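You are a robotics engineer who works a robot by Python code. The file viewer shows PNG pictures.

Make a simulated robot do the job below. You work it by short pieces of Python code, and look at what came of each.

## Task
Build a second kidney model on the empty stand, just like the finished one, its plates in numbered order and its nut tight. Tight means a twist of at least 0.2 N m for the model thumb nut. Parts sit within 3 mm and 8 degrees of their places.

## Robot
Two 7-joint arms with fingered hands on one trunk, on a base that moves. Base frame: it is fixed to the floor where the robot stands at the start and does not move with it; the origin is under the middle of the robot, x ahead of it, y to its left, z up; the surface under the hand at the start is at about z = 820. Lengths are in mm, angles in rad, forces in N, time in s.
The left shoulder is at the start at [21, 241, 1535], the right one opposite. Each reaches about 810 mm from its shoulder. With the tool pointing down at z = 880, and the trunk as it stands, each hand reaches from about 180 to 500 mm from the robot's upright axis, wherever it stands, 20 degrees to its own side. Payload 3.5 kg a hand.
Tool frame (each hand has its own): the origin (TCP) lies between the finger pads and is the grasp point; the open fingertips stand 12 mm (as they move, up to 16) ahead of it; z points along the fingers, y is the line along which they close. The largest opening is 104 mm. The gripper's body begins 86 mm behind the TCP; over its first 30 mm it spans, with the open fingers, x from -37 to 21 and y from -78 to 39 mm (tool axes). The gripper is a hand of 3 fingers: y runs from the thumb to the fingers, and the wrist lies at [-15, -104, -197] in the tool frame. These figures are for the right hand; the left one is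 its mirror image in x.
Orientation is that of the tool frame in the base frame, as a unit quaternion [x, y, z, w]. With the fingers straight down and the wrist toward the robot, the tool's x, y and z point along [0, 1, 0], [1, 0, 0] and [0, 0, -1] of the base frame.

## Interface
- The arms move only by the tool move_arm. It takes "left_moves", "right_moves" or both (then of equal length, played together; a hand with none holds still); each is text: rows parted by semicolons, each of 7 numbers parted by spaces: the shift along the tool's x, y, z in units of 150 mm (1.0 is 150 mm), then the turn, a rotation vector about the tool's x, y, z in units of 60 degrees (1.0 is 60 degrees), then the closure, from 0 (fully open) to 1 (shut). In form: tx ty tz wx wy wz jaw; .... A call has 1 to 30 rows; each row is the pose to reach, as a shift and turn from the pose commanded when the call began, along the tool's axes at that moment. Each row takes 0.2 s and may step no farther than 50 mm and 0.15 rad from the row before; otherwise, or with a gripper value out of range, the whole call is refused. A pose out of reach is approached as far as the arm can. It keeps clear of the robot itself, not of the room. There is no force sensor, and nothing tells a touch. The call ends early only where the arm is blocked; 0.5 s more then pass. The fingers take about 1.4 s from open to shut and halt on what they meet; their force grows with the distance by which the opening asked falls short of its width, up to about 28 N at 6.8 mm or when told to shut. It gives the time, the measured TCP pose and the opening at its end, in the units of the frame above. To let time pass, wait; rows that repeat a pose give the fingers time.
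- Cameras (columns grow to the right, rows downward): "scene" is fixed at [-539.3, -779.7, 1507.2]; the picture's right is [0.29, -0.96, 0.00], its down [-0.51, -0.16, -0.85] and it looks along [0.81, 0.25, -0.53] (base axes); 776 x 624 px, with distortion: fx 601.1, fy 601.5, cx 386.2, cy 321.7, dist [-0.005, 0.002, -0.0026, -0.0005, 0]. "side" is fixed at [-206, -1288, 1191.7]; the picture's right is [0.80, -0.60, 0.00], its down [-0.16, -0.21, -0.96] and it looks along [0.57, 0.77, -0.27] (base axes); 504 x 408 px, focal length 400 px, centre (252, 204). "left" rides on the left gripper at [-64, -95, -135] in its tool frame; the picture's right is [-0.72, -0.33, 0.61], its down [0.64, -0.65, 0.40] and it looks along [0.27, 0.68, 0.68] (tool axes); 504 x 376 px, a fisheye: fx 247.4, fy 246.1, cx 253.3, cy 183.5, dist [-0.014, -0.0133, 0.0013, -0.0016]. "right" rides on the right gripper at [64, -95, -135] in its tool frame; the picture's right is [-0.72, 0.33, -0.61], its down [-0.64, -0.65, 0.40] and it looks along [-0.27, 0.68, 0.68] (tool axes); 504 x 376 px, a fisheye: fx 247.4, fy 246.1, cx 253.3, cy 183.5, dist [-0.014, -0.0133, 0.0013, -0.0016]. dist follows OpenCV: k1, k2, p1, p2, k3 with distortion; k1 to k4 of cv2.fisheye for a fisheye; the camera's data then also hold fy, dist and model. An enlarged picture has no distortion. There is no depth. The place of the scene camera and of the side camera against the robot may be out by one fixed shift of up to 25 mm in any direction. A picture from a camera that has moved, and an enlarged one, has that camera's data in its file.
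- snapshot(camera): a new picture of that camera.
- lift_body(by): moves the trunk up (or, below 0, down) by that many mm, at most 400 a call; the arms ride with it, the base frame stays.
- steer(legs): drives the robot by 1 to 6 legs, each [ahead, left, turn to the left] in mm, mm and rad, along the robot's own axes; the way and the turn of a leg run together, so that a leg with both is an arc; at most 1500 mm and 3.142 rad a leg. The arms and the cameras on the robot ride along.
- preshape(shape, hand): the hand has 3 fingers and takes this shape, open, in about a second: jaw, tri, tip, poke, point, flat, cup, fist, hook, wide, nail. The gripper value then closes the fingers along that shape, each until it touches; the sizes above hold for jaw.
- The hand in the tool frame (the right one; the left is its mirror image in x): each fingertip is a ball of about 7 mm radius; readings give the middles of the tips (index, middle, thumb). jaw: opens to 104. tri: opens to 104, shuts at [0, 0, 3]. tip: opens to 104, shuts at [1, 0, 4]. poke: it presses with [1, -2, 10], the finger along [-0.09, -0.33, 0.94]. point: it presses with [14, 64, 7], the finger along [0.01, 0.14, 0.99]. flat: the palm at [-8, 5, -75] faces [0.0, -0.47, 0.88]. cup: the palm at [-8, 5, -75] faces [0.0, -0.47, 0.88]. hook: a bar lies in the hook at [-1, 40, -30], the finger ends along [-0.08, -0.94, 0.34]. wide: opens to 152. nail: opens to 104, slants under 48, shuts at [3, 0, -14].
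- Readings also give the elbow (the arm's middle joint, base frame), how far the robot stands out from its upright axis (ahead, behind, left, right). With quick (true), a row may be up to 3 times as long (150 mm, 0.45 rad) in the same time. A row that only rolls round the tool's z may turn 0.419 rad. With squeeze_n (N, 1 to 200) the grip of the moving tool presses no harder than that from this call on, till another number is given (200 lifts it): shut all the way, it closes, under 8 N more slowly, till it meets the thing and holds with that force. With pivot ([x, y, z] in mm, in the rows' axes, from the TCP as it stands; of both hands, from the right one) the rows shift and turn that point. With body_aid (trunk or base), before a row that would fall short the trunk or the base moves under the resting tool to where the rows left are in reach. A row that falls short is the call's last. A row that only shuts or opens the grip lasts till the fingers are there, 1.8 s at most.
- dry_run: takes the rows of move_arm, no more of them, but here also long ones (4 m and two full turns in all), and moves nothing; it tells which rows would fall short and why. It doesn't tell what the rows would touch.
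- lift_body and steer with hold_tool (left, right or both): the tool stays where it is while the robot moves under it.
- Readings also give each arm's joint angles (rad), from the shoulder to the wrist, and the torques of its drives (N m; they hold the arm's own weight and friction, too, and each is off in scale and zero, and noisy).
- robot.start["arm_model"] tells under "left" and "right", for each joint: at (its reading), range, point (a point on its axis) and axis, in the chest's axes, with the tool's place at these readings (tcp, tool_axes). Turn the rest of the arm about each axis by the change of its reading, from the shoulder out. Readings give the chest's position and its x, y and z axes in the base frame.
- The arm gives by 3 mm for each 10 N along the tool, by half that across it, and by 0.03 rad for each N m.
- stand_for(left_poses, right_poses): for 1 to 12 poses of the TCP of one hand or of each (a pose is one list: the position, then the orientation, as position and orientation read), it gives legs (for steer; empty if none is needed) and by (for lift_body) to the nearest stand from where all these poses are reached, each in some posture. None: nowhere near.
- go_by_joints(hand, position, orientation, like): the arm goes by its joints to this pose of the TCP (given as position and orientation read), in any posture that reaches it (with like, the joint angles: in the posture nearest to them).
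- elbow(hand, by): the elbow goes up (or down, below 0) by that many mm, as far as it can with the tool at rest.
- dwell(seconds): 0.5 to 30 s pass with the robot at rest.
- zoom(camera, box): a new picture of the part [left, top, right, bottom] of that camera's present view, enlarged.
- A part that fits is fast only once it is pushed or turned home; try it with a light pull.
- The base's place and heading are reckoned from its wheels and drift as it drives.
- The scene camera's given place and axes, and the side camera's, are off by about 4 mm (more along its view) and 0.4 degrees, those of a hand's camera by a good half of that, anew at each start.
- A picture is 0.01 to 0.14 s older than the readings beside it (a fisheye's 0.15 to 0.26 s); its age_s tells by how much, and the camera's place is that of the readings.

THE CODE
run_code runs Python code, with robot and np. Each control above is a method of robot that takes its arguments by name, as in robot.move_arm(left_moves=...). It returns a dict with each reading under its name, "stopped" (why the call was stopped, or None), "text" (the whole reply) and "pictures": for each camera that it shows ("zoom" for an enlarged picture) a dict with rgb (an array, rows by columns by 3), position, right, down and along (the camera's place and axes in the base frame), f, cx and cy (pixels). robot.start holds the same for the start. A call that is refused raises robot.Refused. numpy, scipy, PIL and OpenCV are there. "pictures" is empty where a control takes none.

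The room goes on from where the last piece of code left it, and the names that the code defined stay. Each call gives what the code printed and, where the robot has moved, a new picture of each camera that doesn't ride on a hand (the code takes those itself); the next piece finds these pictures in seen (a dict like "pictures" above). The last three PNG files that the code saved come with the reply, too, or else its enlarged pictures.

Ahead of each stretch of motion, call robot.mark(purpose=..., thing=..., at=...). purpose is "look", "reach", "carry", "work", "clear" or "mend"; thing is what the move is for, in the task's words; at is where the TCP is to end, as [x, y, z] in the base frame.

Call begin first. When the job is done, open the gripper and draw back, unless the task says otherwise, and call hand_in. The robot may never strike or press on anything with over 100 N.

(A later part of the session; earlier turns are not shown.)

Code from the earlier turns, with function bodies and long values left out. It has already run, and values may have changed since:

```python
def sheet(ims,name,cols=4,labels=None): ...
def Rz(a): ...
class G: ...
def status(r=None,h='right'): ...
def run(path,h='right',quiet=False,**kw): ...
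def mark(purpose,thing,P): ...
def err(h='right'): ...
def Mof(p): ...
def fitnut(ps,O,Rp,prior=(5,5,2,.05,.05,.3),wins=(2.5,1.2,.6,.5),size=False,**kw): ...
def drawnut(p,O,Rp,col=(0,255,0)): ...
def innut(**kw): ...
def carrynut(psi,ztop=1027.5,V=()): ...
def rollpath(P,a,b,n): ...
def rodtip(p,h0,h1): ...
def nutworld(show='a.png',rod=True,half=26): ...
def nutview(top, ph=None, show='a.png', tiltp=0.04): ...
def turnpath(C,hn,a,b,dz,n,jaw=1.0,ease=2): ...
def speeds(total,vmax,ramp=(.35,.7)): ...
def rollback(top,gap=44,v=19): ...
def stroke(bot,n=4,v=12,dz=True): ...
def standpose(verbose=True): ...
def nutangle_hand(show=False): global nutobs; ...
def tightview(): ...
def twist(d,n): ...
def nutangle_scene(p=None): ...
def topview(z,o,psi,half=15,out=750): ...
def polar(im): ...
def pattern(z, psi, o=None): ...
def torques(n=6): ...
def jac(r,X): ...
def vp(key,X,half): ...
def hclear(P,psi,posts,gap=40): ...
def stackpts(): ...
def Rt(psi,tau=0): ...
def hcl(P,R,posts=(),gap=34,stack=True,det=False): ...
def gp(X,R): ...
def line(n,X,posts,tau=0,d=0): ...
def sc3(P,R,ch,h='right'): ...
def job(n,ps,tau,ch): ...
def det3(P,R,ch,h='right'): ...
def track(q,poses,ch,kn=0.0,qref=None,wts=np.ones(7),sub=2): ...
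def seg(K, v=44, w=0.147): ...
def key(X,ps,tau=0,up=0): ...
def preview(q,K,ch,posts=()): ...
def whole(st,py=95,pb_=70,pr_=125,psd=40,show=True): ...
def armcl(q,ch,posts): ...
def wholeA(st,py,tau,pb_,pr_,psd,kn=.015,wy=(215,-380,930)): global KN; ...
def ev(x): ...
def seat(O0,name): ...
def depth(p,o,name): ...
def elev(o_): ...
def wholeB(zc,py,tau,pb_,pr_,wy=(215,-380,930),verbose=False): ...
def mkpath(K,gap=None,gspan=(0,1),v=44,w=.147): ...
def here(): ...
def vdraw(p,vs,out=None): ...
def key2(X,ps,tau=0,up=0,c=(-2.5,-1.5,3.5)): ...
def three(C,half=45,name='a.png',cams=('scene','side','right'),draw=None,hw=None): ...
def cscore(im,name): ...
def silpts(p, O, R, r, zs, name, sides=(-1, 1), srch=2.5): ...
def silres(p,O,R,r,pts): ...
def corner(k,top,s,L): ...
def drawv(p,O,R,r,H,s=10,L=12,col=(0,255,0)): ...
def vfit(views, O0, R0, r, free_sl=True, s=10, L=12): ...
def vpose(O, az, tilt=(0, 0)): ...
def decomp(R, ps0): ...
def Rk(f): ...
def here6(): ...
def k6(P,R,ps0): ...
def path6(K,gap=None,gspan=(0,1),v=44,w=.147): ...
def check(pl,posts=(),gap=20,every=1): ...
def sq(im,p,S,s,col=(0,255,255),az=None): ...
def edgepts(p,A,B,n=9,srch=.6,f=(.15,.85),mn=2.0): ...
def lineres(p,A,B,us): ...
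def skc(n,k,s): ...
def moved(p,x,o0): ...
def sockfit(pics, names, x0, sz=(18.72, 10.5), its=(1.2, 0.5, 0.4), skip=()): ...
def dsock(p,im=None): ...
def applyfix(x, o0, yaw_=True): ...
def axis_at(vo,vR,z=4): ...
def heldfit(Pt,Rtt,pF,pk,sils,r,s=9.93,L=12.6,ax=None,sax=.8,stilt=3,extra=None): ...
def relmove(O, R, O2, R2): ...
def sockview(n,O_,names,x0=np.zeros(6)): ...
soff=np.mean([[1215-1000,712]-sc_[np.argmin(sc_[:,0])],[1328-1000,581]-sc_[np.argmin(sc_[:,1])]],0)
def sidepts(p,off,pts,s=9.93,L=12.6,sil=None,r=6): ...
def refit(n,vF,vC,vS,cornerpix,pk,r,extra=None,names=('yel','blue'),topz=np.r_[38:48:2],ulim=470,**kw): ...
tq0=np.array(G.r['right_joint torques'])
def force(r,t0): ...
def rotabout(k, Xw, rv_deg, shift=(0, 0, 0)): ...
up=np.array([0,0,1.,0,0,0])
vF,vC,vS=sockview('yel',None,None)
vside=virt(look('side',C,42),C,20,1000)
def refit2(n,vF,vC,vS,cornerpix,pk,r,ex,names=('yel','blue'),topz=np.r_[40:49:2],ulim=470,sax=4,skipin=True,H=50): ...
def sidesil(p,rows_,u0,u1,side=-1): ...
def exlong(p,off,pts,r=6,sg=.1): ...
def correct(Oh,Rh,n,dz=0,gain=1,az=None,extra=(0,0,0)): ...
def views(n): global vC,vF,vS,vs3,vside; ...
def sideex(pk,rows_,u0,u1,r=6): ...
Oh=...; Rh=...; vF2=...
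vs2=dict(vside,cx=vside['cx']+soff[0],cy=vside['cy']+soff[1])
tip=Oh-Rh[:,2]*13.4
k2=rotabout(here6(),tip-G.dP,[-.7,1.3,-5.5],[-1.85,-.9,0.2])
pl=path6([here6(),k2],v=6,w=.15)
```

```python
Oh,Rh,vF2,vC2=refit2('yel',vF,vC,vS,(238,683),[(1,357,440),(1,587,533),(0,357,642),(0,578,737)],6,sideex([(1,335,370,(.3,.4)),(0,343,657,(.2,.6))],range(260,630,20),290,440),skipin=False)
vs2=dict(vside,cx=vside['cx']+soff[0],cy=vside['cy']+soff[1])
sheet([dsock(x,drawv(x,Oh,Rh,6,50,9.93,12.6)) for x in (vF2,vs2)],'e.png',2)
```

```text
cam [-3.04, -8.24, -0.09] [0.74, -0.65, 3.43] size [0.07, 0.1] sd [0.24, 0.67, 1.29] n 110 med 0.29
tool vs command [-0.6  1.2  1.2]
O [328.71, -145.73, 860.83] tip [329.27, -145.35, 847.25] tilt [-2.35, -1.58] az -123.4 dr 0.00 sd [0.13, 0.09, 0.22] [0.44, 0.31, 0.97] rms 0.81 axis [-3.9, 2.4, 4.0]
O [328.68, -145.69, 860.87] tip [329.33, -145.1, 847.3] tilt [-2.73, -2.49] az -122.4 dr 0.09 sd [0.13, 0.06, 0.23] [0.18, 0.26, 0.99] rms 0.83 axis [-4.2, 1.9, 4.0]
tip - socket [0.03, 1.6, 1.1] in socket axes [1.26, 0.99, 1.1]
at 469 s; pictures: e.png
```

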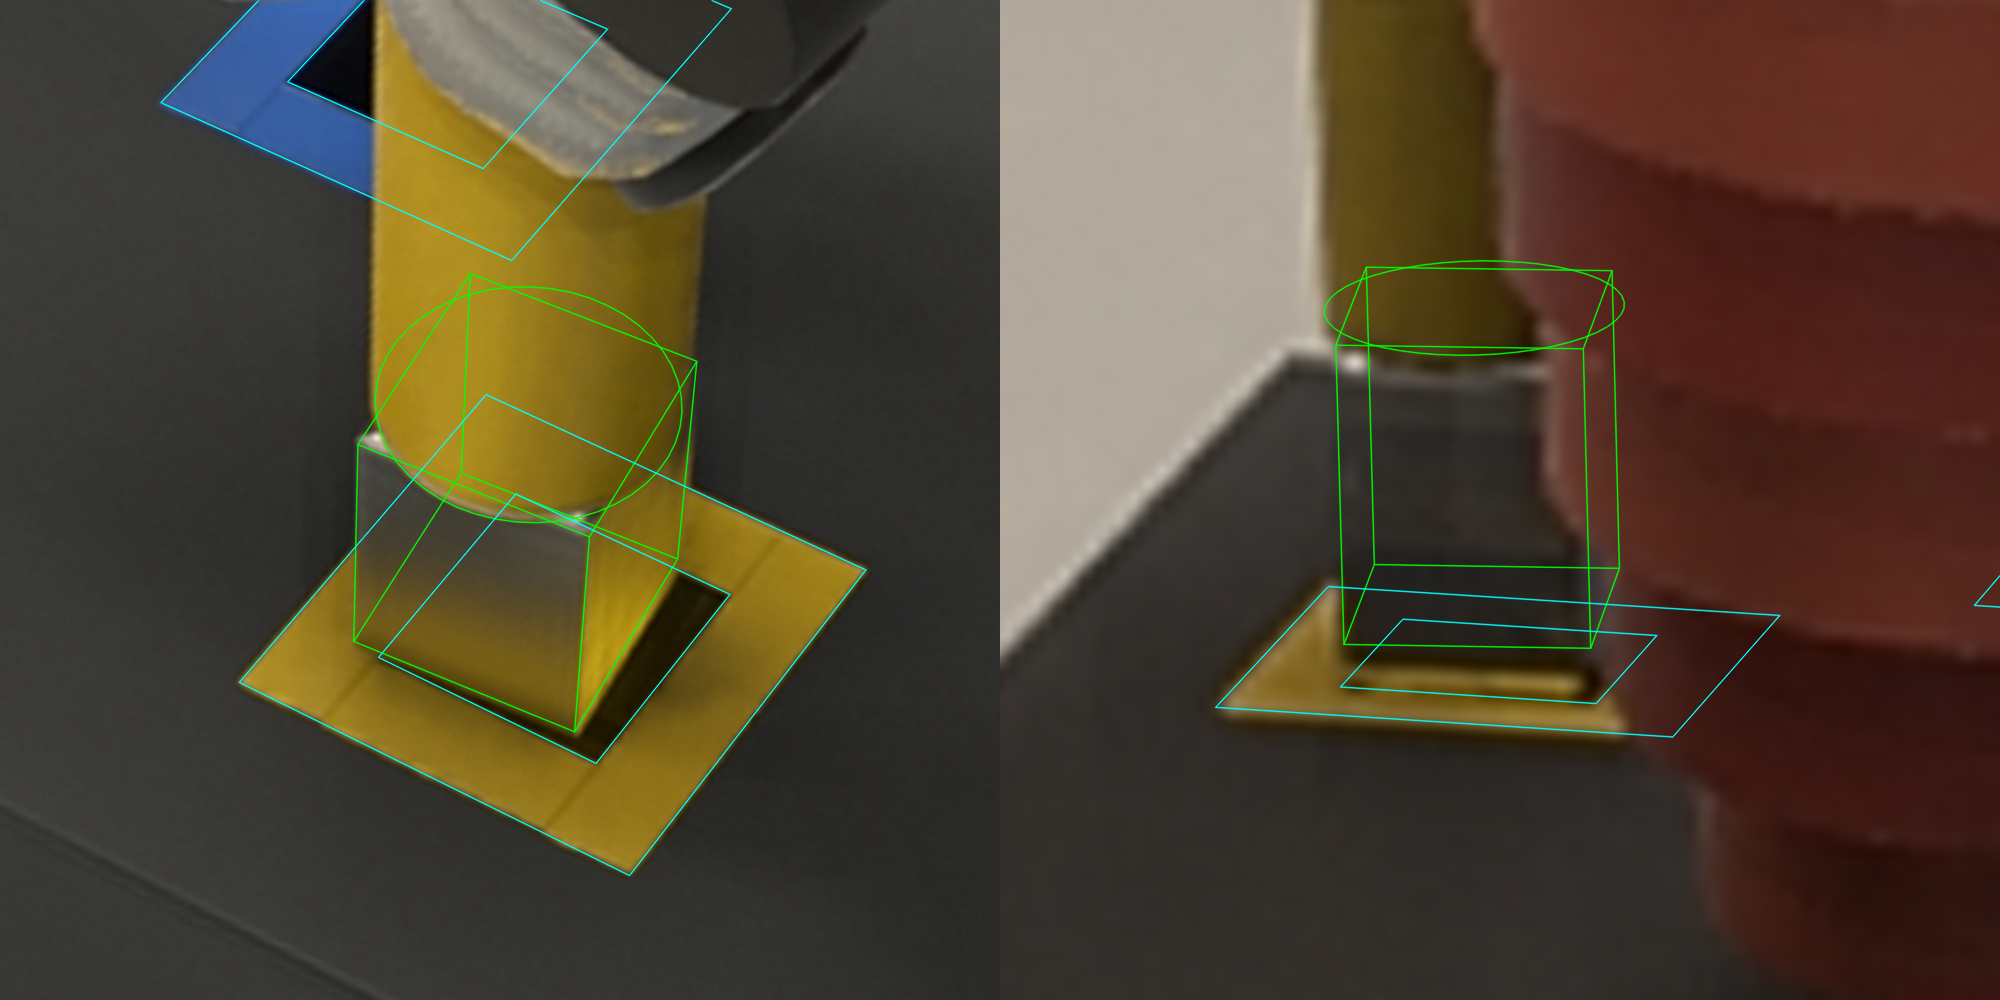

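```python
k2=here6()+[0,0,-2.0,-1,0,0]
pl=path6([here6(),k2],v=1.2,w=.15);print(len(pl))
run(pl+pl[-1:]*2,quiet=True);status();print(err(),force(G.r,tq0))
views('yel')
```

```text
2
t 470.6 stop None P [ 318.  -137.3  894.2] yaw 26.05 tilt [9.16, -2.8] gap 0.9 tips [[5.8, 5.4, 3.3], [-10.7, 8.0, 4.1], [-0.7, -8.3, 3.9]] 
   q [0.487, 0.093, -0.852, 1.321, -0.264, -1.122, 0.901] elb [97.0, -442.8, 1104.6] chest [-163.5, -297.3, 1370.9] base [-175.2, -304.3, 0.454]
(array([ 3.7, -1.3,  0.9]), array([-0.2, -0.7, -0.4])) [ 0.2 -0.4 -3.8]
at 471 s; pictures: scene, side, d.png
```

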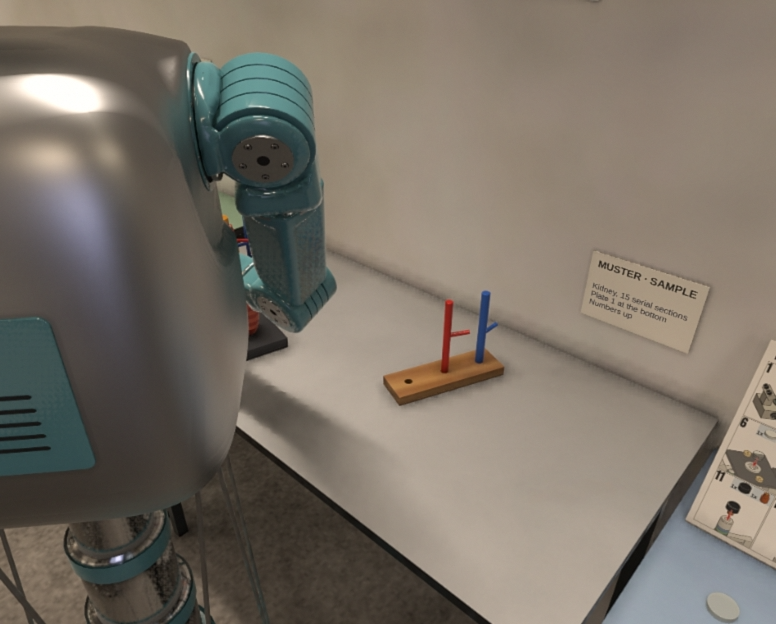

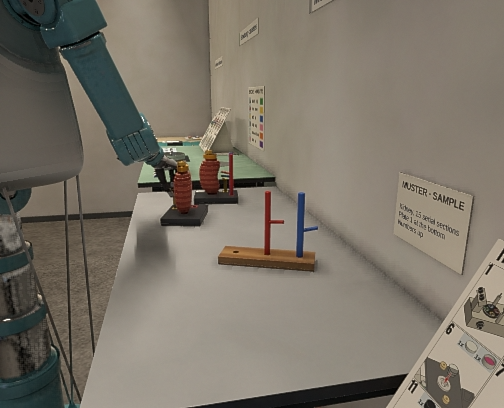

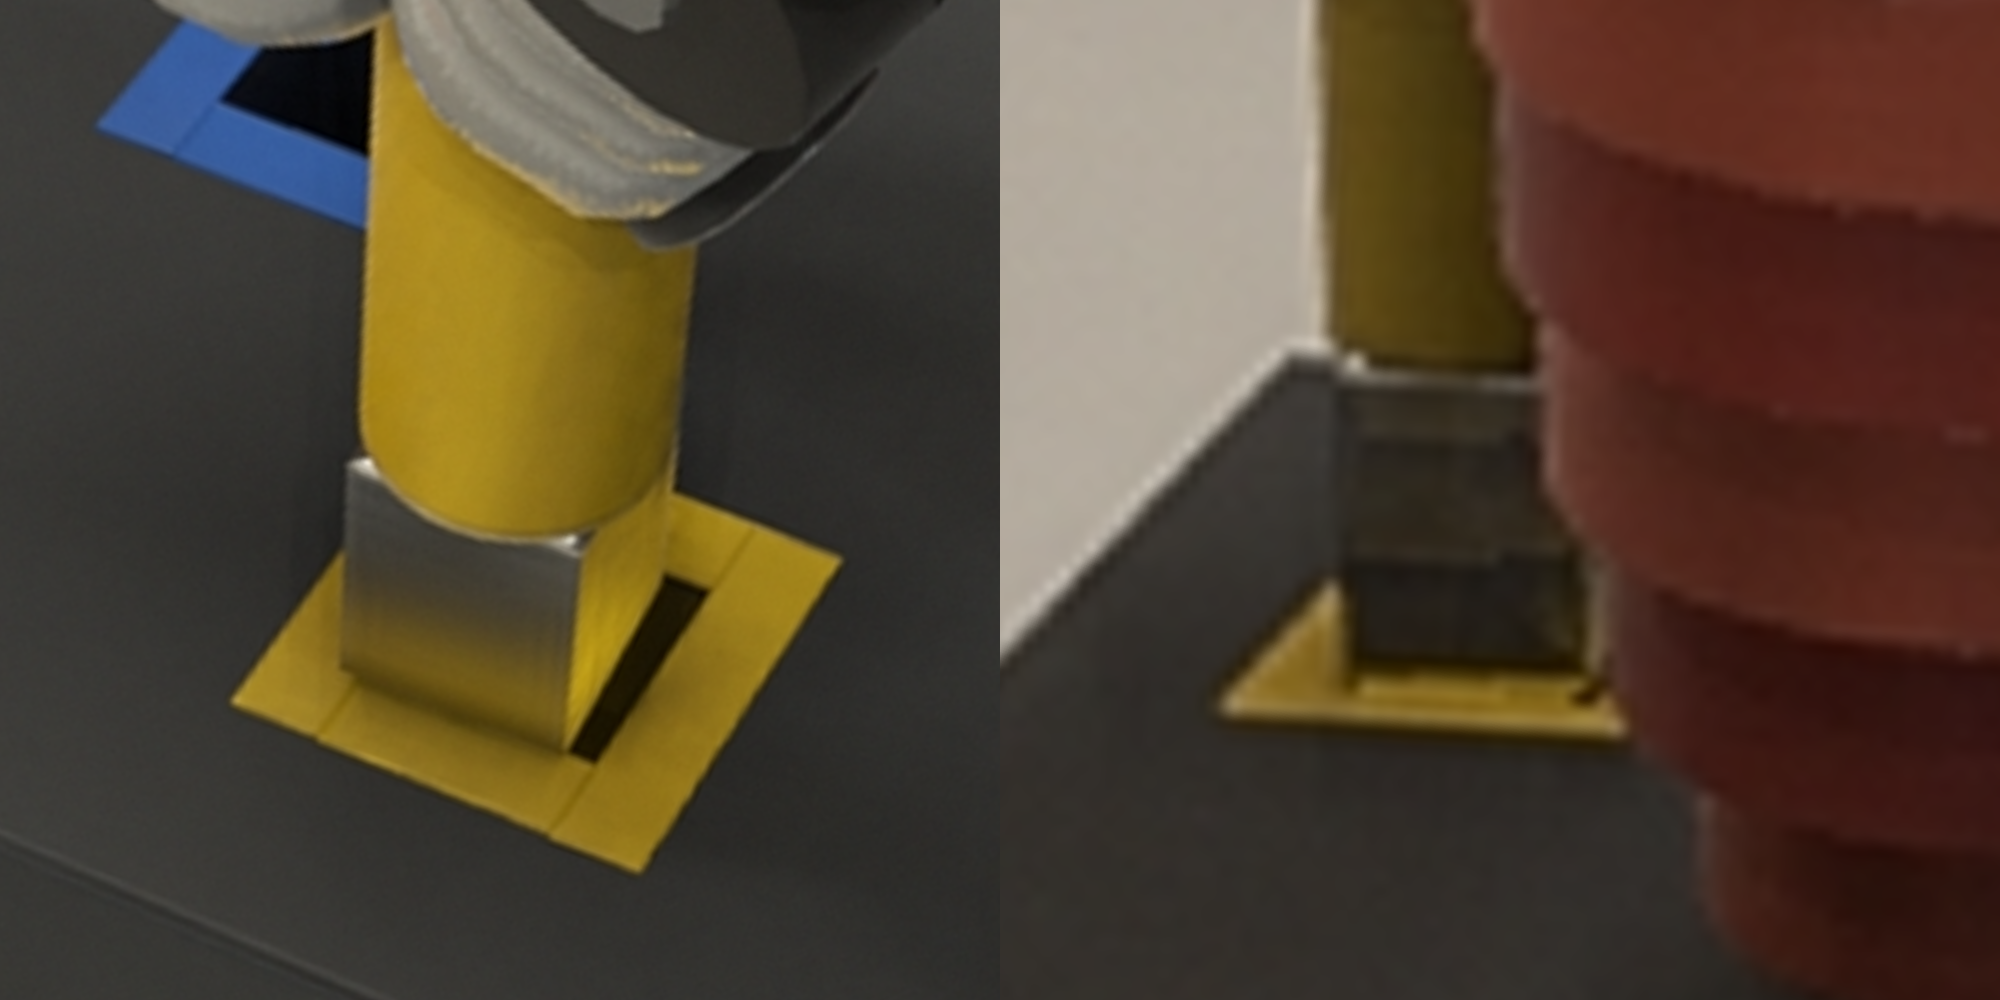

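```python
Oh,Rh,vF2,vC2=refit2('yel',vF,vC,vS,(230,702),[(1,346,465),(1,581,554),(0,341,665),(0,565,753)],6,sideex([(1,340,372,(.3,.4)),(0,350,659,(.2,.6)),(0,584,665,(.3,.6))],range(260,630,20),290,440),skipin=False)
vs2=dict(vside,cx=vside['cx']+soff[0],cy=vside['cy']+soff[1])
sheet([dsock(x,drawv(x,Oh,Rh,6,50,9.93,12.6)) for x in (vF2,vs2)],'e.png',2)
```

```text
cam [-0.85, 1.22, 0.88] [0.09, -0.28, 0.06] size [-0.01, 0.1] sd [0.28, 0.75, 1.46] n 104 med 0.35
tool vs command [-0.3  1.5  1.5]
O [328.89, -145.65, 859.79] tip [329.46, -145.18, 846.21] tilt [-2.42, -1.99] az -125.0 dr 0.00 sd [0.14, 0.09, 0.18] [0.42, 0.31, 0.87] rms 0.70 axis [-4.0, 2.3, 4.0]
O [328.86, -145.65, 859.83] tip [329.51, -144.98, 846.26] tilt [-2.76, -2.82] az -124.2 dr 0.10 sd [0.13, 0.07, 0.18] [0.17, 0.27, 0.83] rms 0.72 axis [-4.3, 1.9, 4.0]
tip - socket [0.21, 1.72, 0.06] in socket axes [1.46, 0.92, 0.06]
at 471 s; pictures: e.png
```

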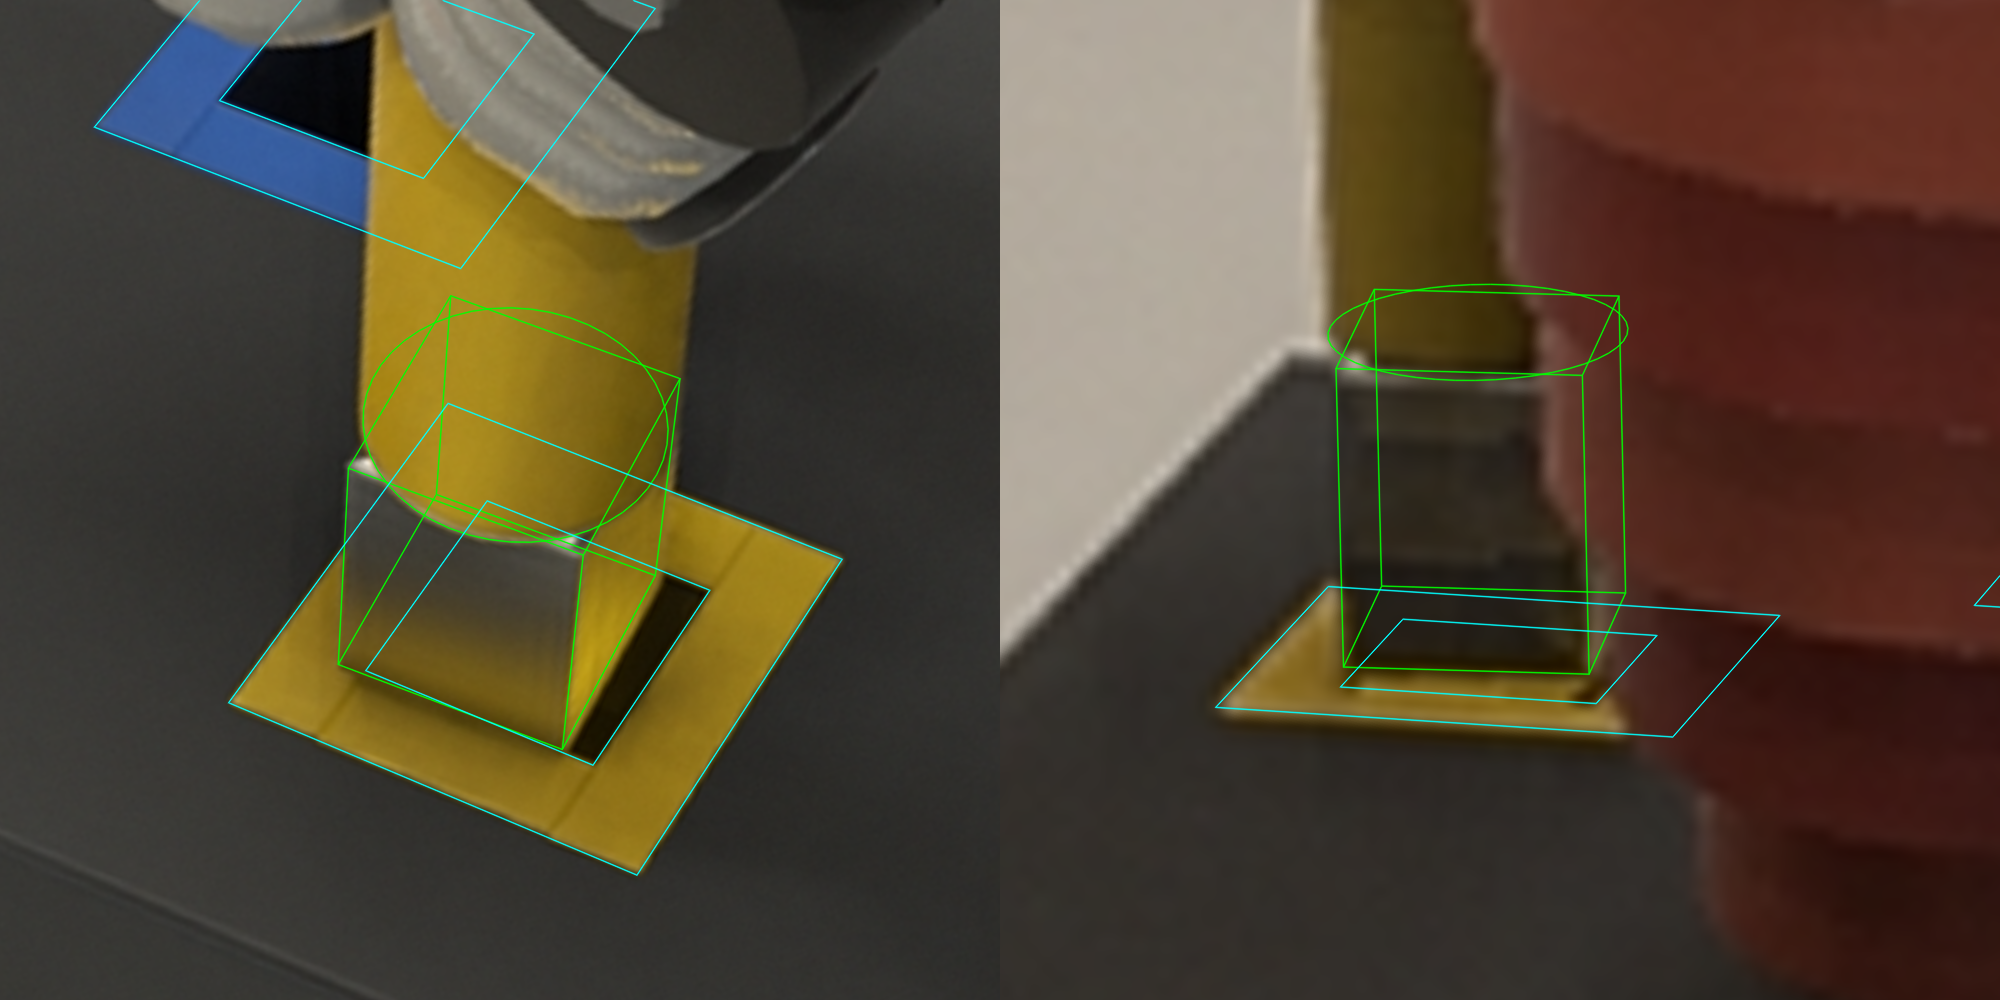

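```python
h0=here6();k1=h0+4*up;tip=Oh-Rh[:,2]*13.4
k2=rotabout(k1,tip-G.dP+[0,0,4],[-2.6,2.6,-4.9],[-.2,-1.7,0]);k3=k2-1.0*up;print(k2-h0)
pl=[(k[:3].copy(),Rk(k),1.0,k[3]) for k in (k1,k1*.7+k2*.3,k2,k3,k3,k3)];mark('mend','yellow vessel',k3[:3])
run(pl,quiet=True);status();print(err(),force(G.r,tq0))
views('yel')
```

```text
[ 2.3  1.1  4.1 -4.5 -1.4  3.4]
t 471.9 stop None P [ 318.9 -135.8  897.1] yaw 20.98 tilt [6.12, -5.61] gap 2.2 tips [[4.2, 5.5, 2.5], [-10.7, 8.0, 4.1], [0.3, -6.6, 1.5]] 
   q [0.525, 0.028, -0.824, 1.248, -0.262, -1.213, 0.916] elb [96.3, -425.9, 1112.7] chest [-163.3, -297.1, 1370.9] base [-175.2, -304.3, 0.454]
(array([ 2.3, -0.9,  0.7]), array([ 0.2, -0.5, -0.6])) [-0.4 -1.6 -0.2]
at 472 s; pictures: scene, side, d.png
```

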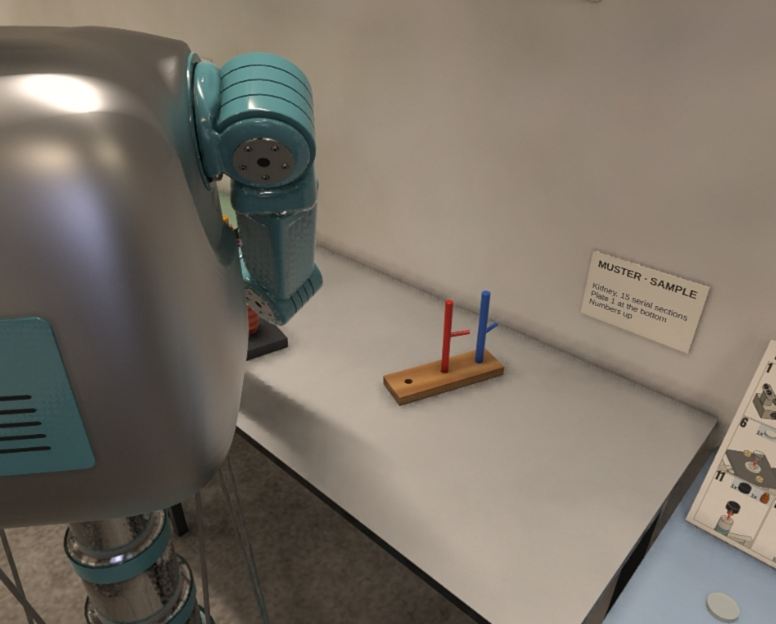

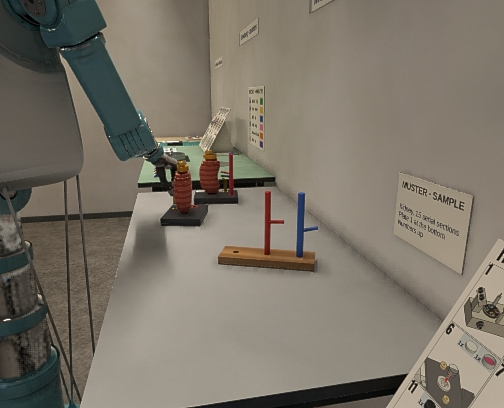

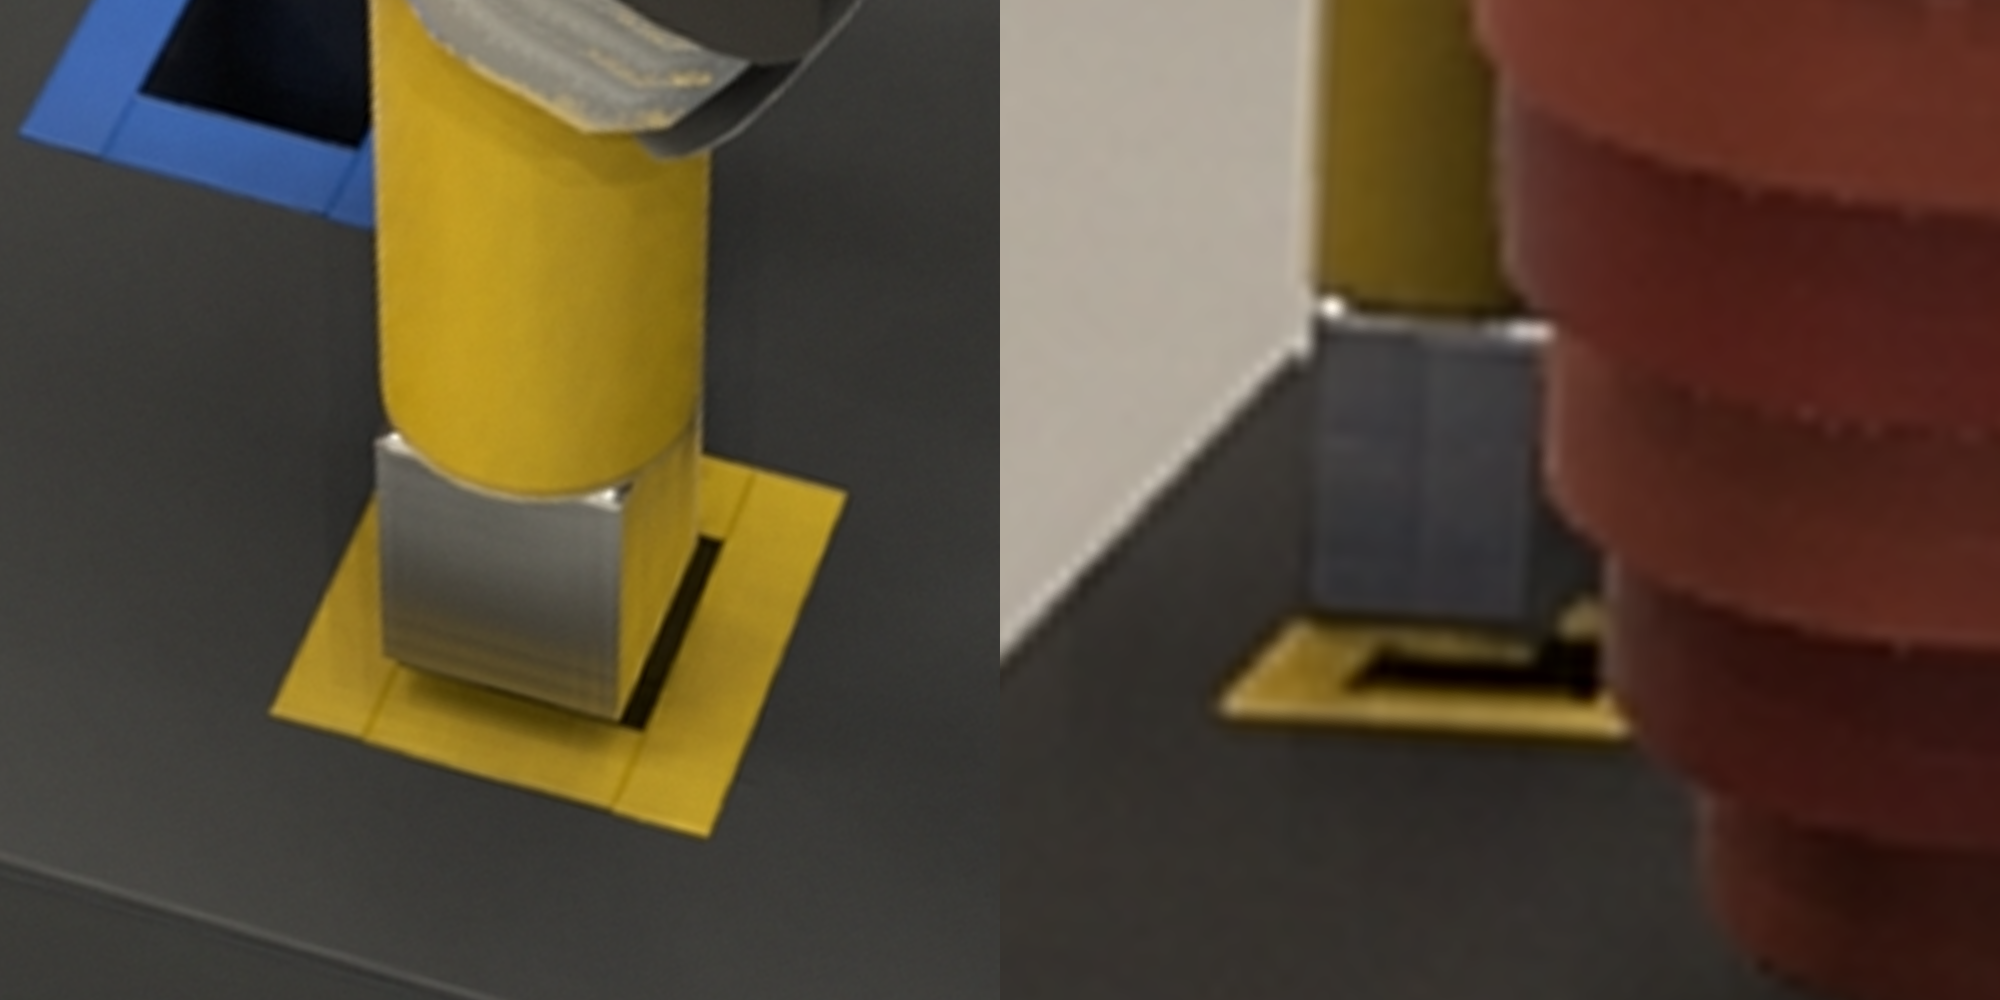

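```python
Oh,Rh,vF2,vC2=refit2('yel',vF,vC,vS,(269,712),[(1,376,444),(1,622,508),(0,384,657),(0,619,720)],6,sideex([(1,314,322,(.2,.4)),(0,309,607,(.2,.6)),(0,533,622,(.3,.6))],range(240,600,20),290,440),skipin=False)
vs2=dict(vside,cx=vside['cx']+soff[0],cy=vside['cy']+soff[1])
sheet([dsock(x,drawv(x,Oh,Rh,6,50,9.93,12.6)) for x in (vF2,vs2)],'e.png',2)
```

```text
cam [-0.47, 3.27, 0.61] [0.11, -0.21, -0.37] size [0.0, 0.03] sd [0.36, 0.94, 1.04] n 128 med 0.42
tool vs command [-0.3  2.7  1. ]
O [328.33, -145.31, 861.73] tip [327.86, -145.2, 848.14] tilt [1.97, -0.44] az -128.4 dr 0.00 sd [0.12, 0.11, 0.2] [0.42, 0.3, 1.08] rms 0.70 axis [-4.5, 2.4, 4.0]
O [328.31, -145.3, 861.76] tip [327.91, -145.04, 848.17] tilt [1.67, -1.1] az -127.7 dr 0.13 sd [0.11, 0.07, 0.2] [0.2, 0.25, 0.93] rms 0.77 axis [-4.8, 2.1, 4.0]
tip - socket [-1.38, 1.67, 1.97] in socket axes [0.43, 2.12, 1.97]
at 472 s; pictures: e.png
```

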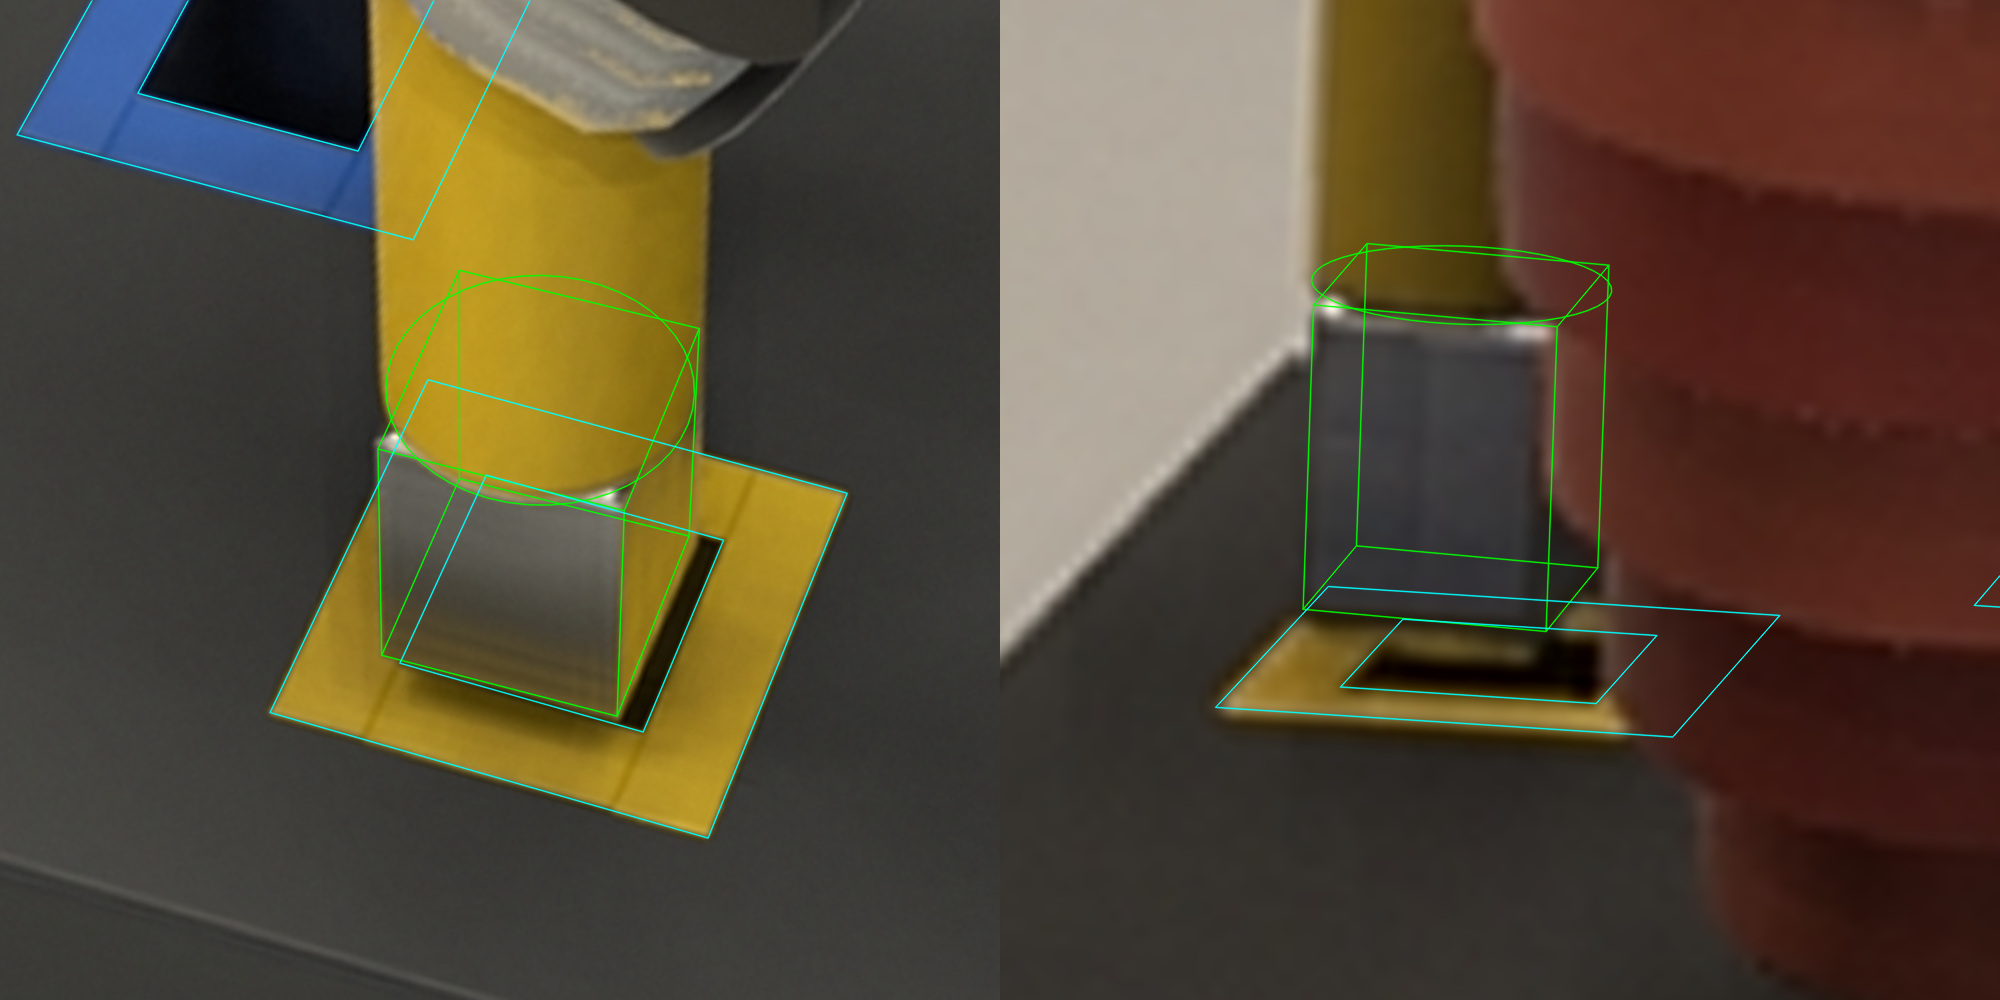

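```python
def nudge(d,hold=2,n=1,dpsi=0,**kw):
    h0=here6();k=h0+np.r_[Rz(-G.T[3])@np.array(d,float),dpsi,0,0]
    ks=[h0+(k-h0)*(i+1)/n for i in range(n)]+[k]*hold
    run([(k[:3].copy(),Rk(k),G.jaw['right'],k[3]) for k in ks],quiet=True,**kw);status();print(err(),force(G.r,tq0))
mark('work','yellow vessel',here6()[:3]-[0,0,15]);nudge([1.45,-1.8,-.8]);views('yel')
```

```text
t 472.6 stop None P [ 320.4 -138.4  895. ] yaw 20.98 tilt [6.12, -5.61] gap 2.2 tips [[4.2, 5.5, 2.5], [-10.7, 8.0, 4.1], [0.3, -6.6, 1.5]] 
   q [0.525, 0.033, -0.822, 1.246, -0.26, -1.206, 0.915] elb [97.1, -423.9, 1109.8] chest [-163.3, -297.0, 1370.9] base [-175.2, -304.3, 0.454]
(array([ 2.3, -1.8, -0.6]), array([ 0.2, -0.5, -0.6])) [ 0.3 -0.6 -0.8]
at 473 s; pictures: scene, side, d.png
```

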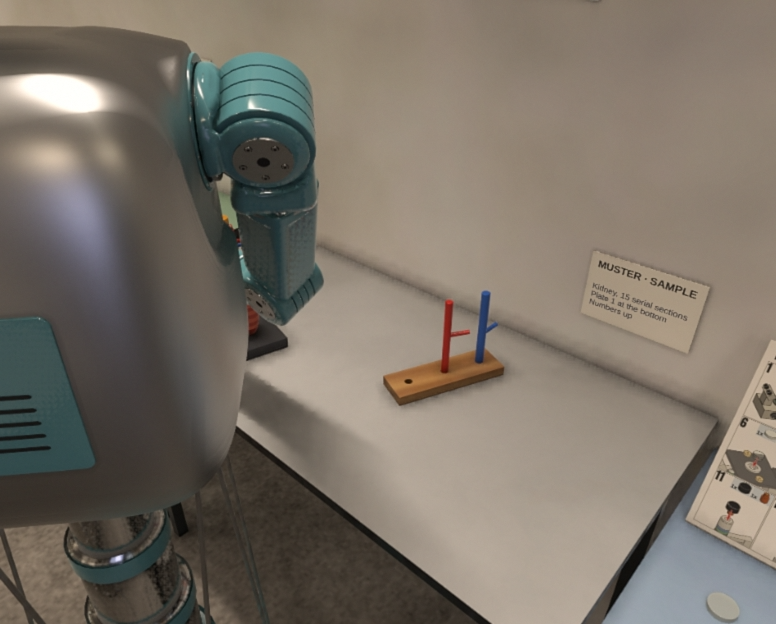

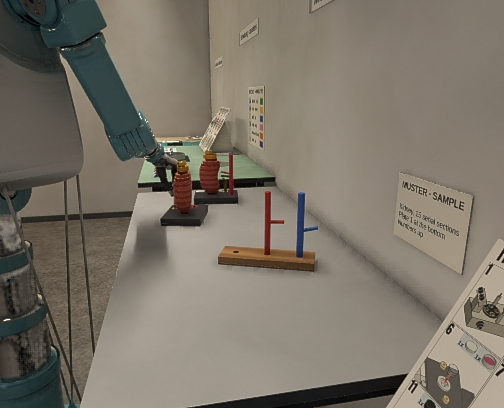

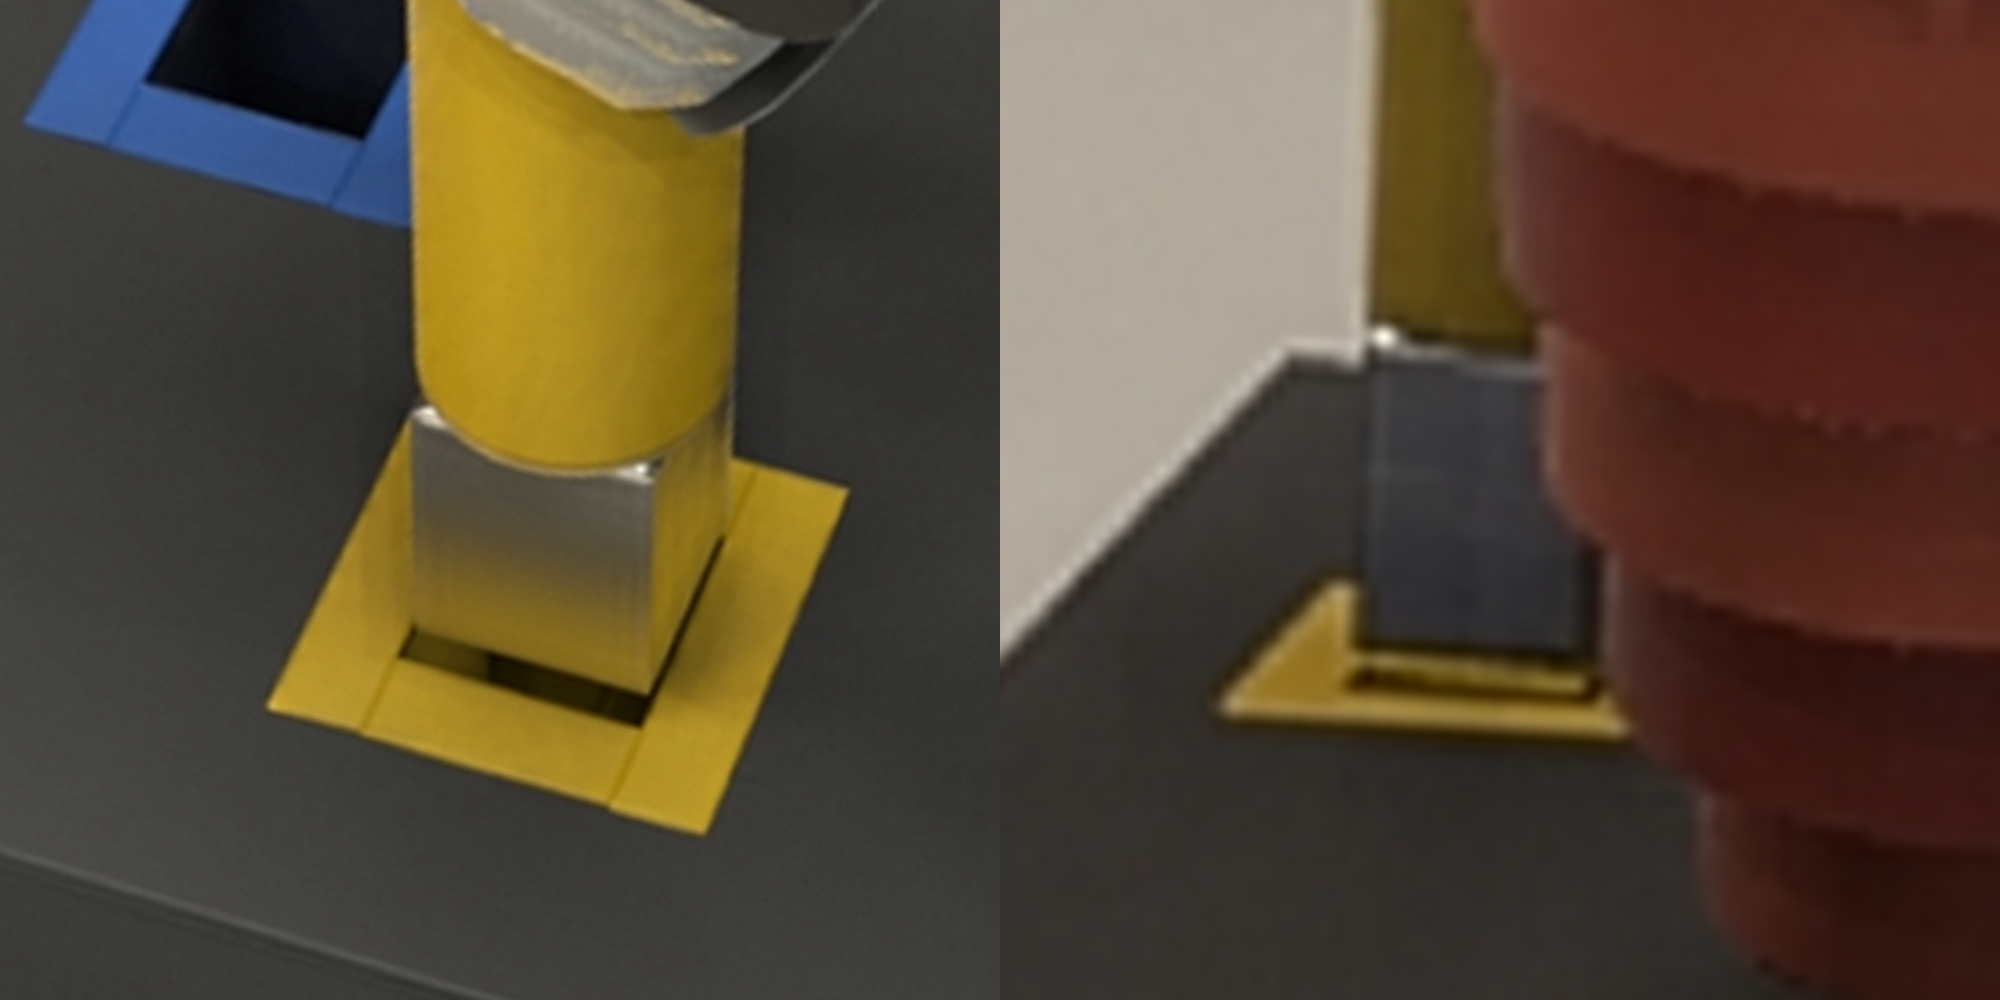

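```python
nudge([0.05,0.2,-4.5],n=2,hold=1);views('yel')
```

```text
t 473.4 stop None P [ 320.3 -137.6  891.8] yaw 20.98 tilt [6.12, -5.61] gap 2.1 tips [[4.2, 5.5, 2.5], [-10.7, 8.0, 4.1], [0.3, -6.6, 1.5]] 
   q [0.524, 0.03, -0.824, 1.23, -0.264, -1.192, 0.922] elb [97.1, -423.9, 1109.8] chest [-163.3, -297.1, 1370.9] base [-175.2, -304.3, 0.454]
(array([ 2.2, -1.2,  0.7]), array([ 0.2, -0.5, -0.6])) [ 0.6  0.2 -1.8]
at 473 s; pictures: scene, side, d.png
```

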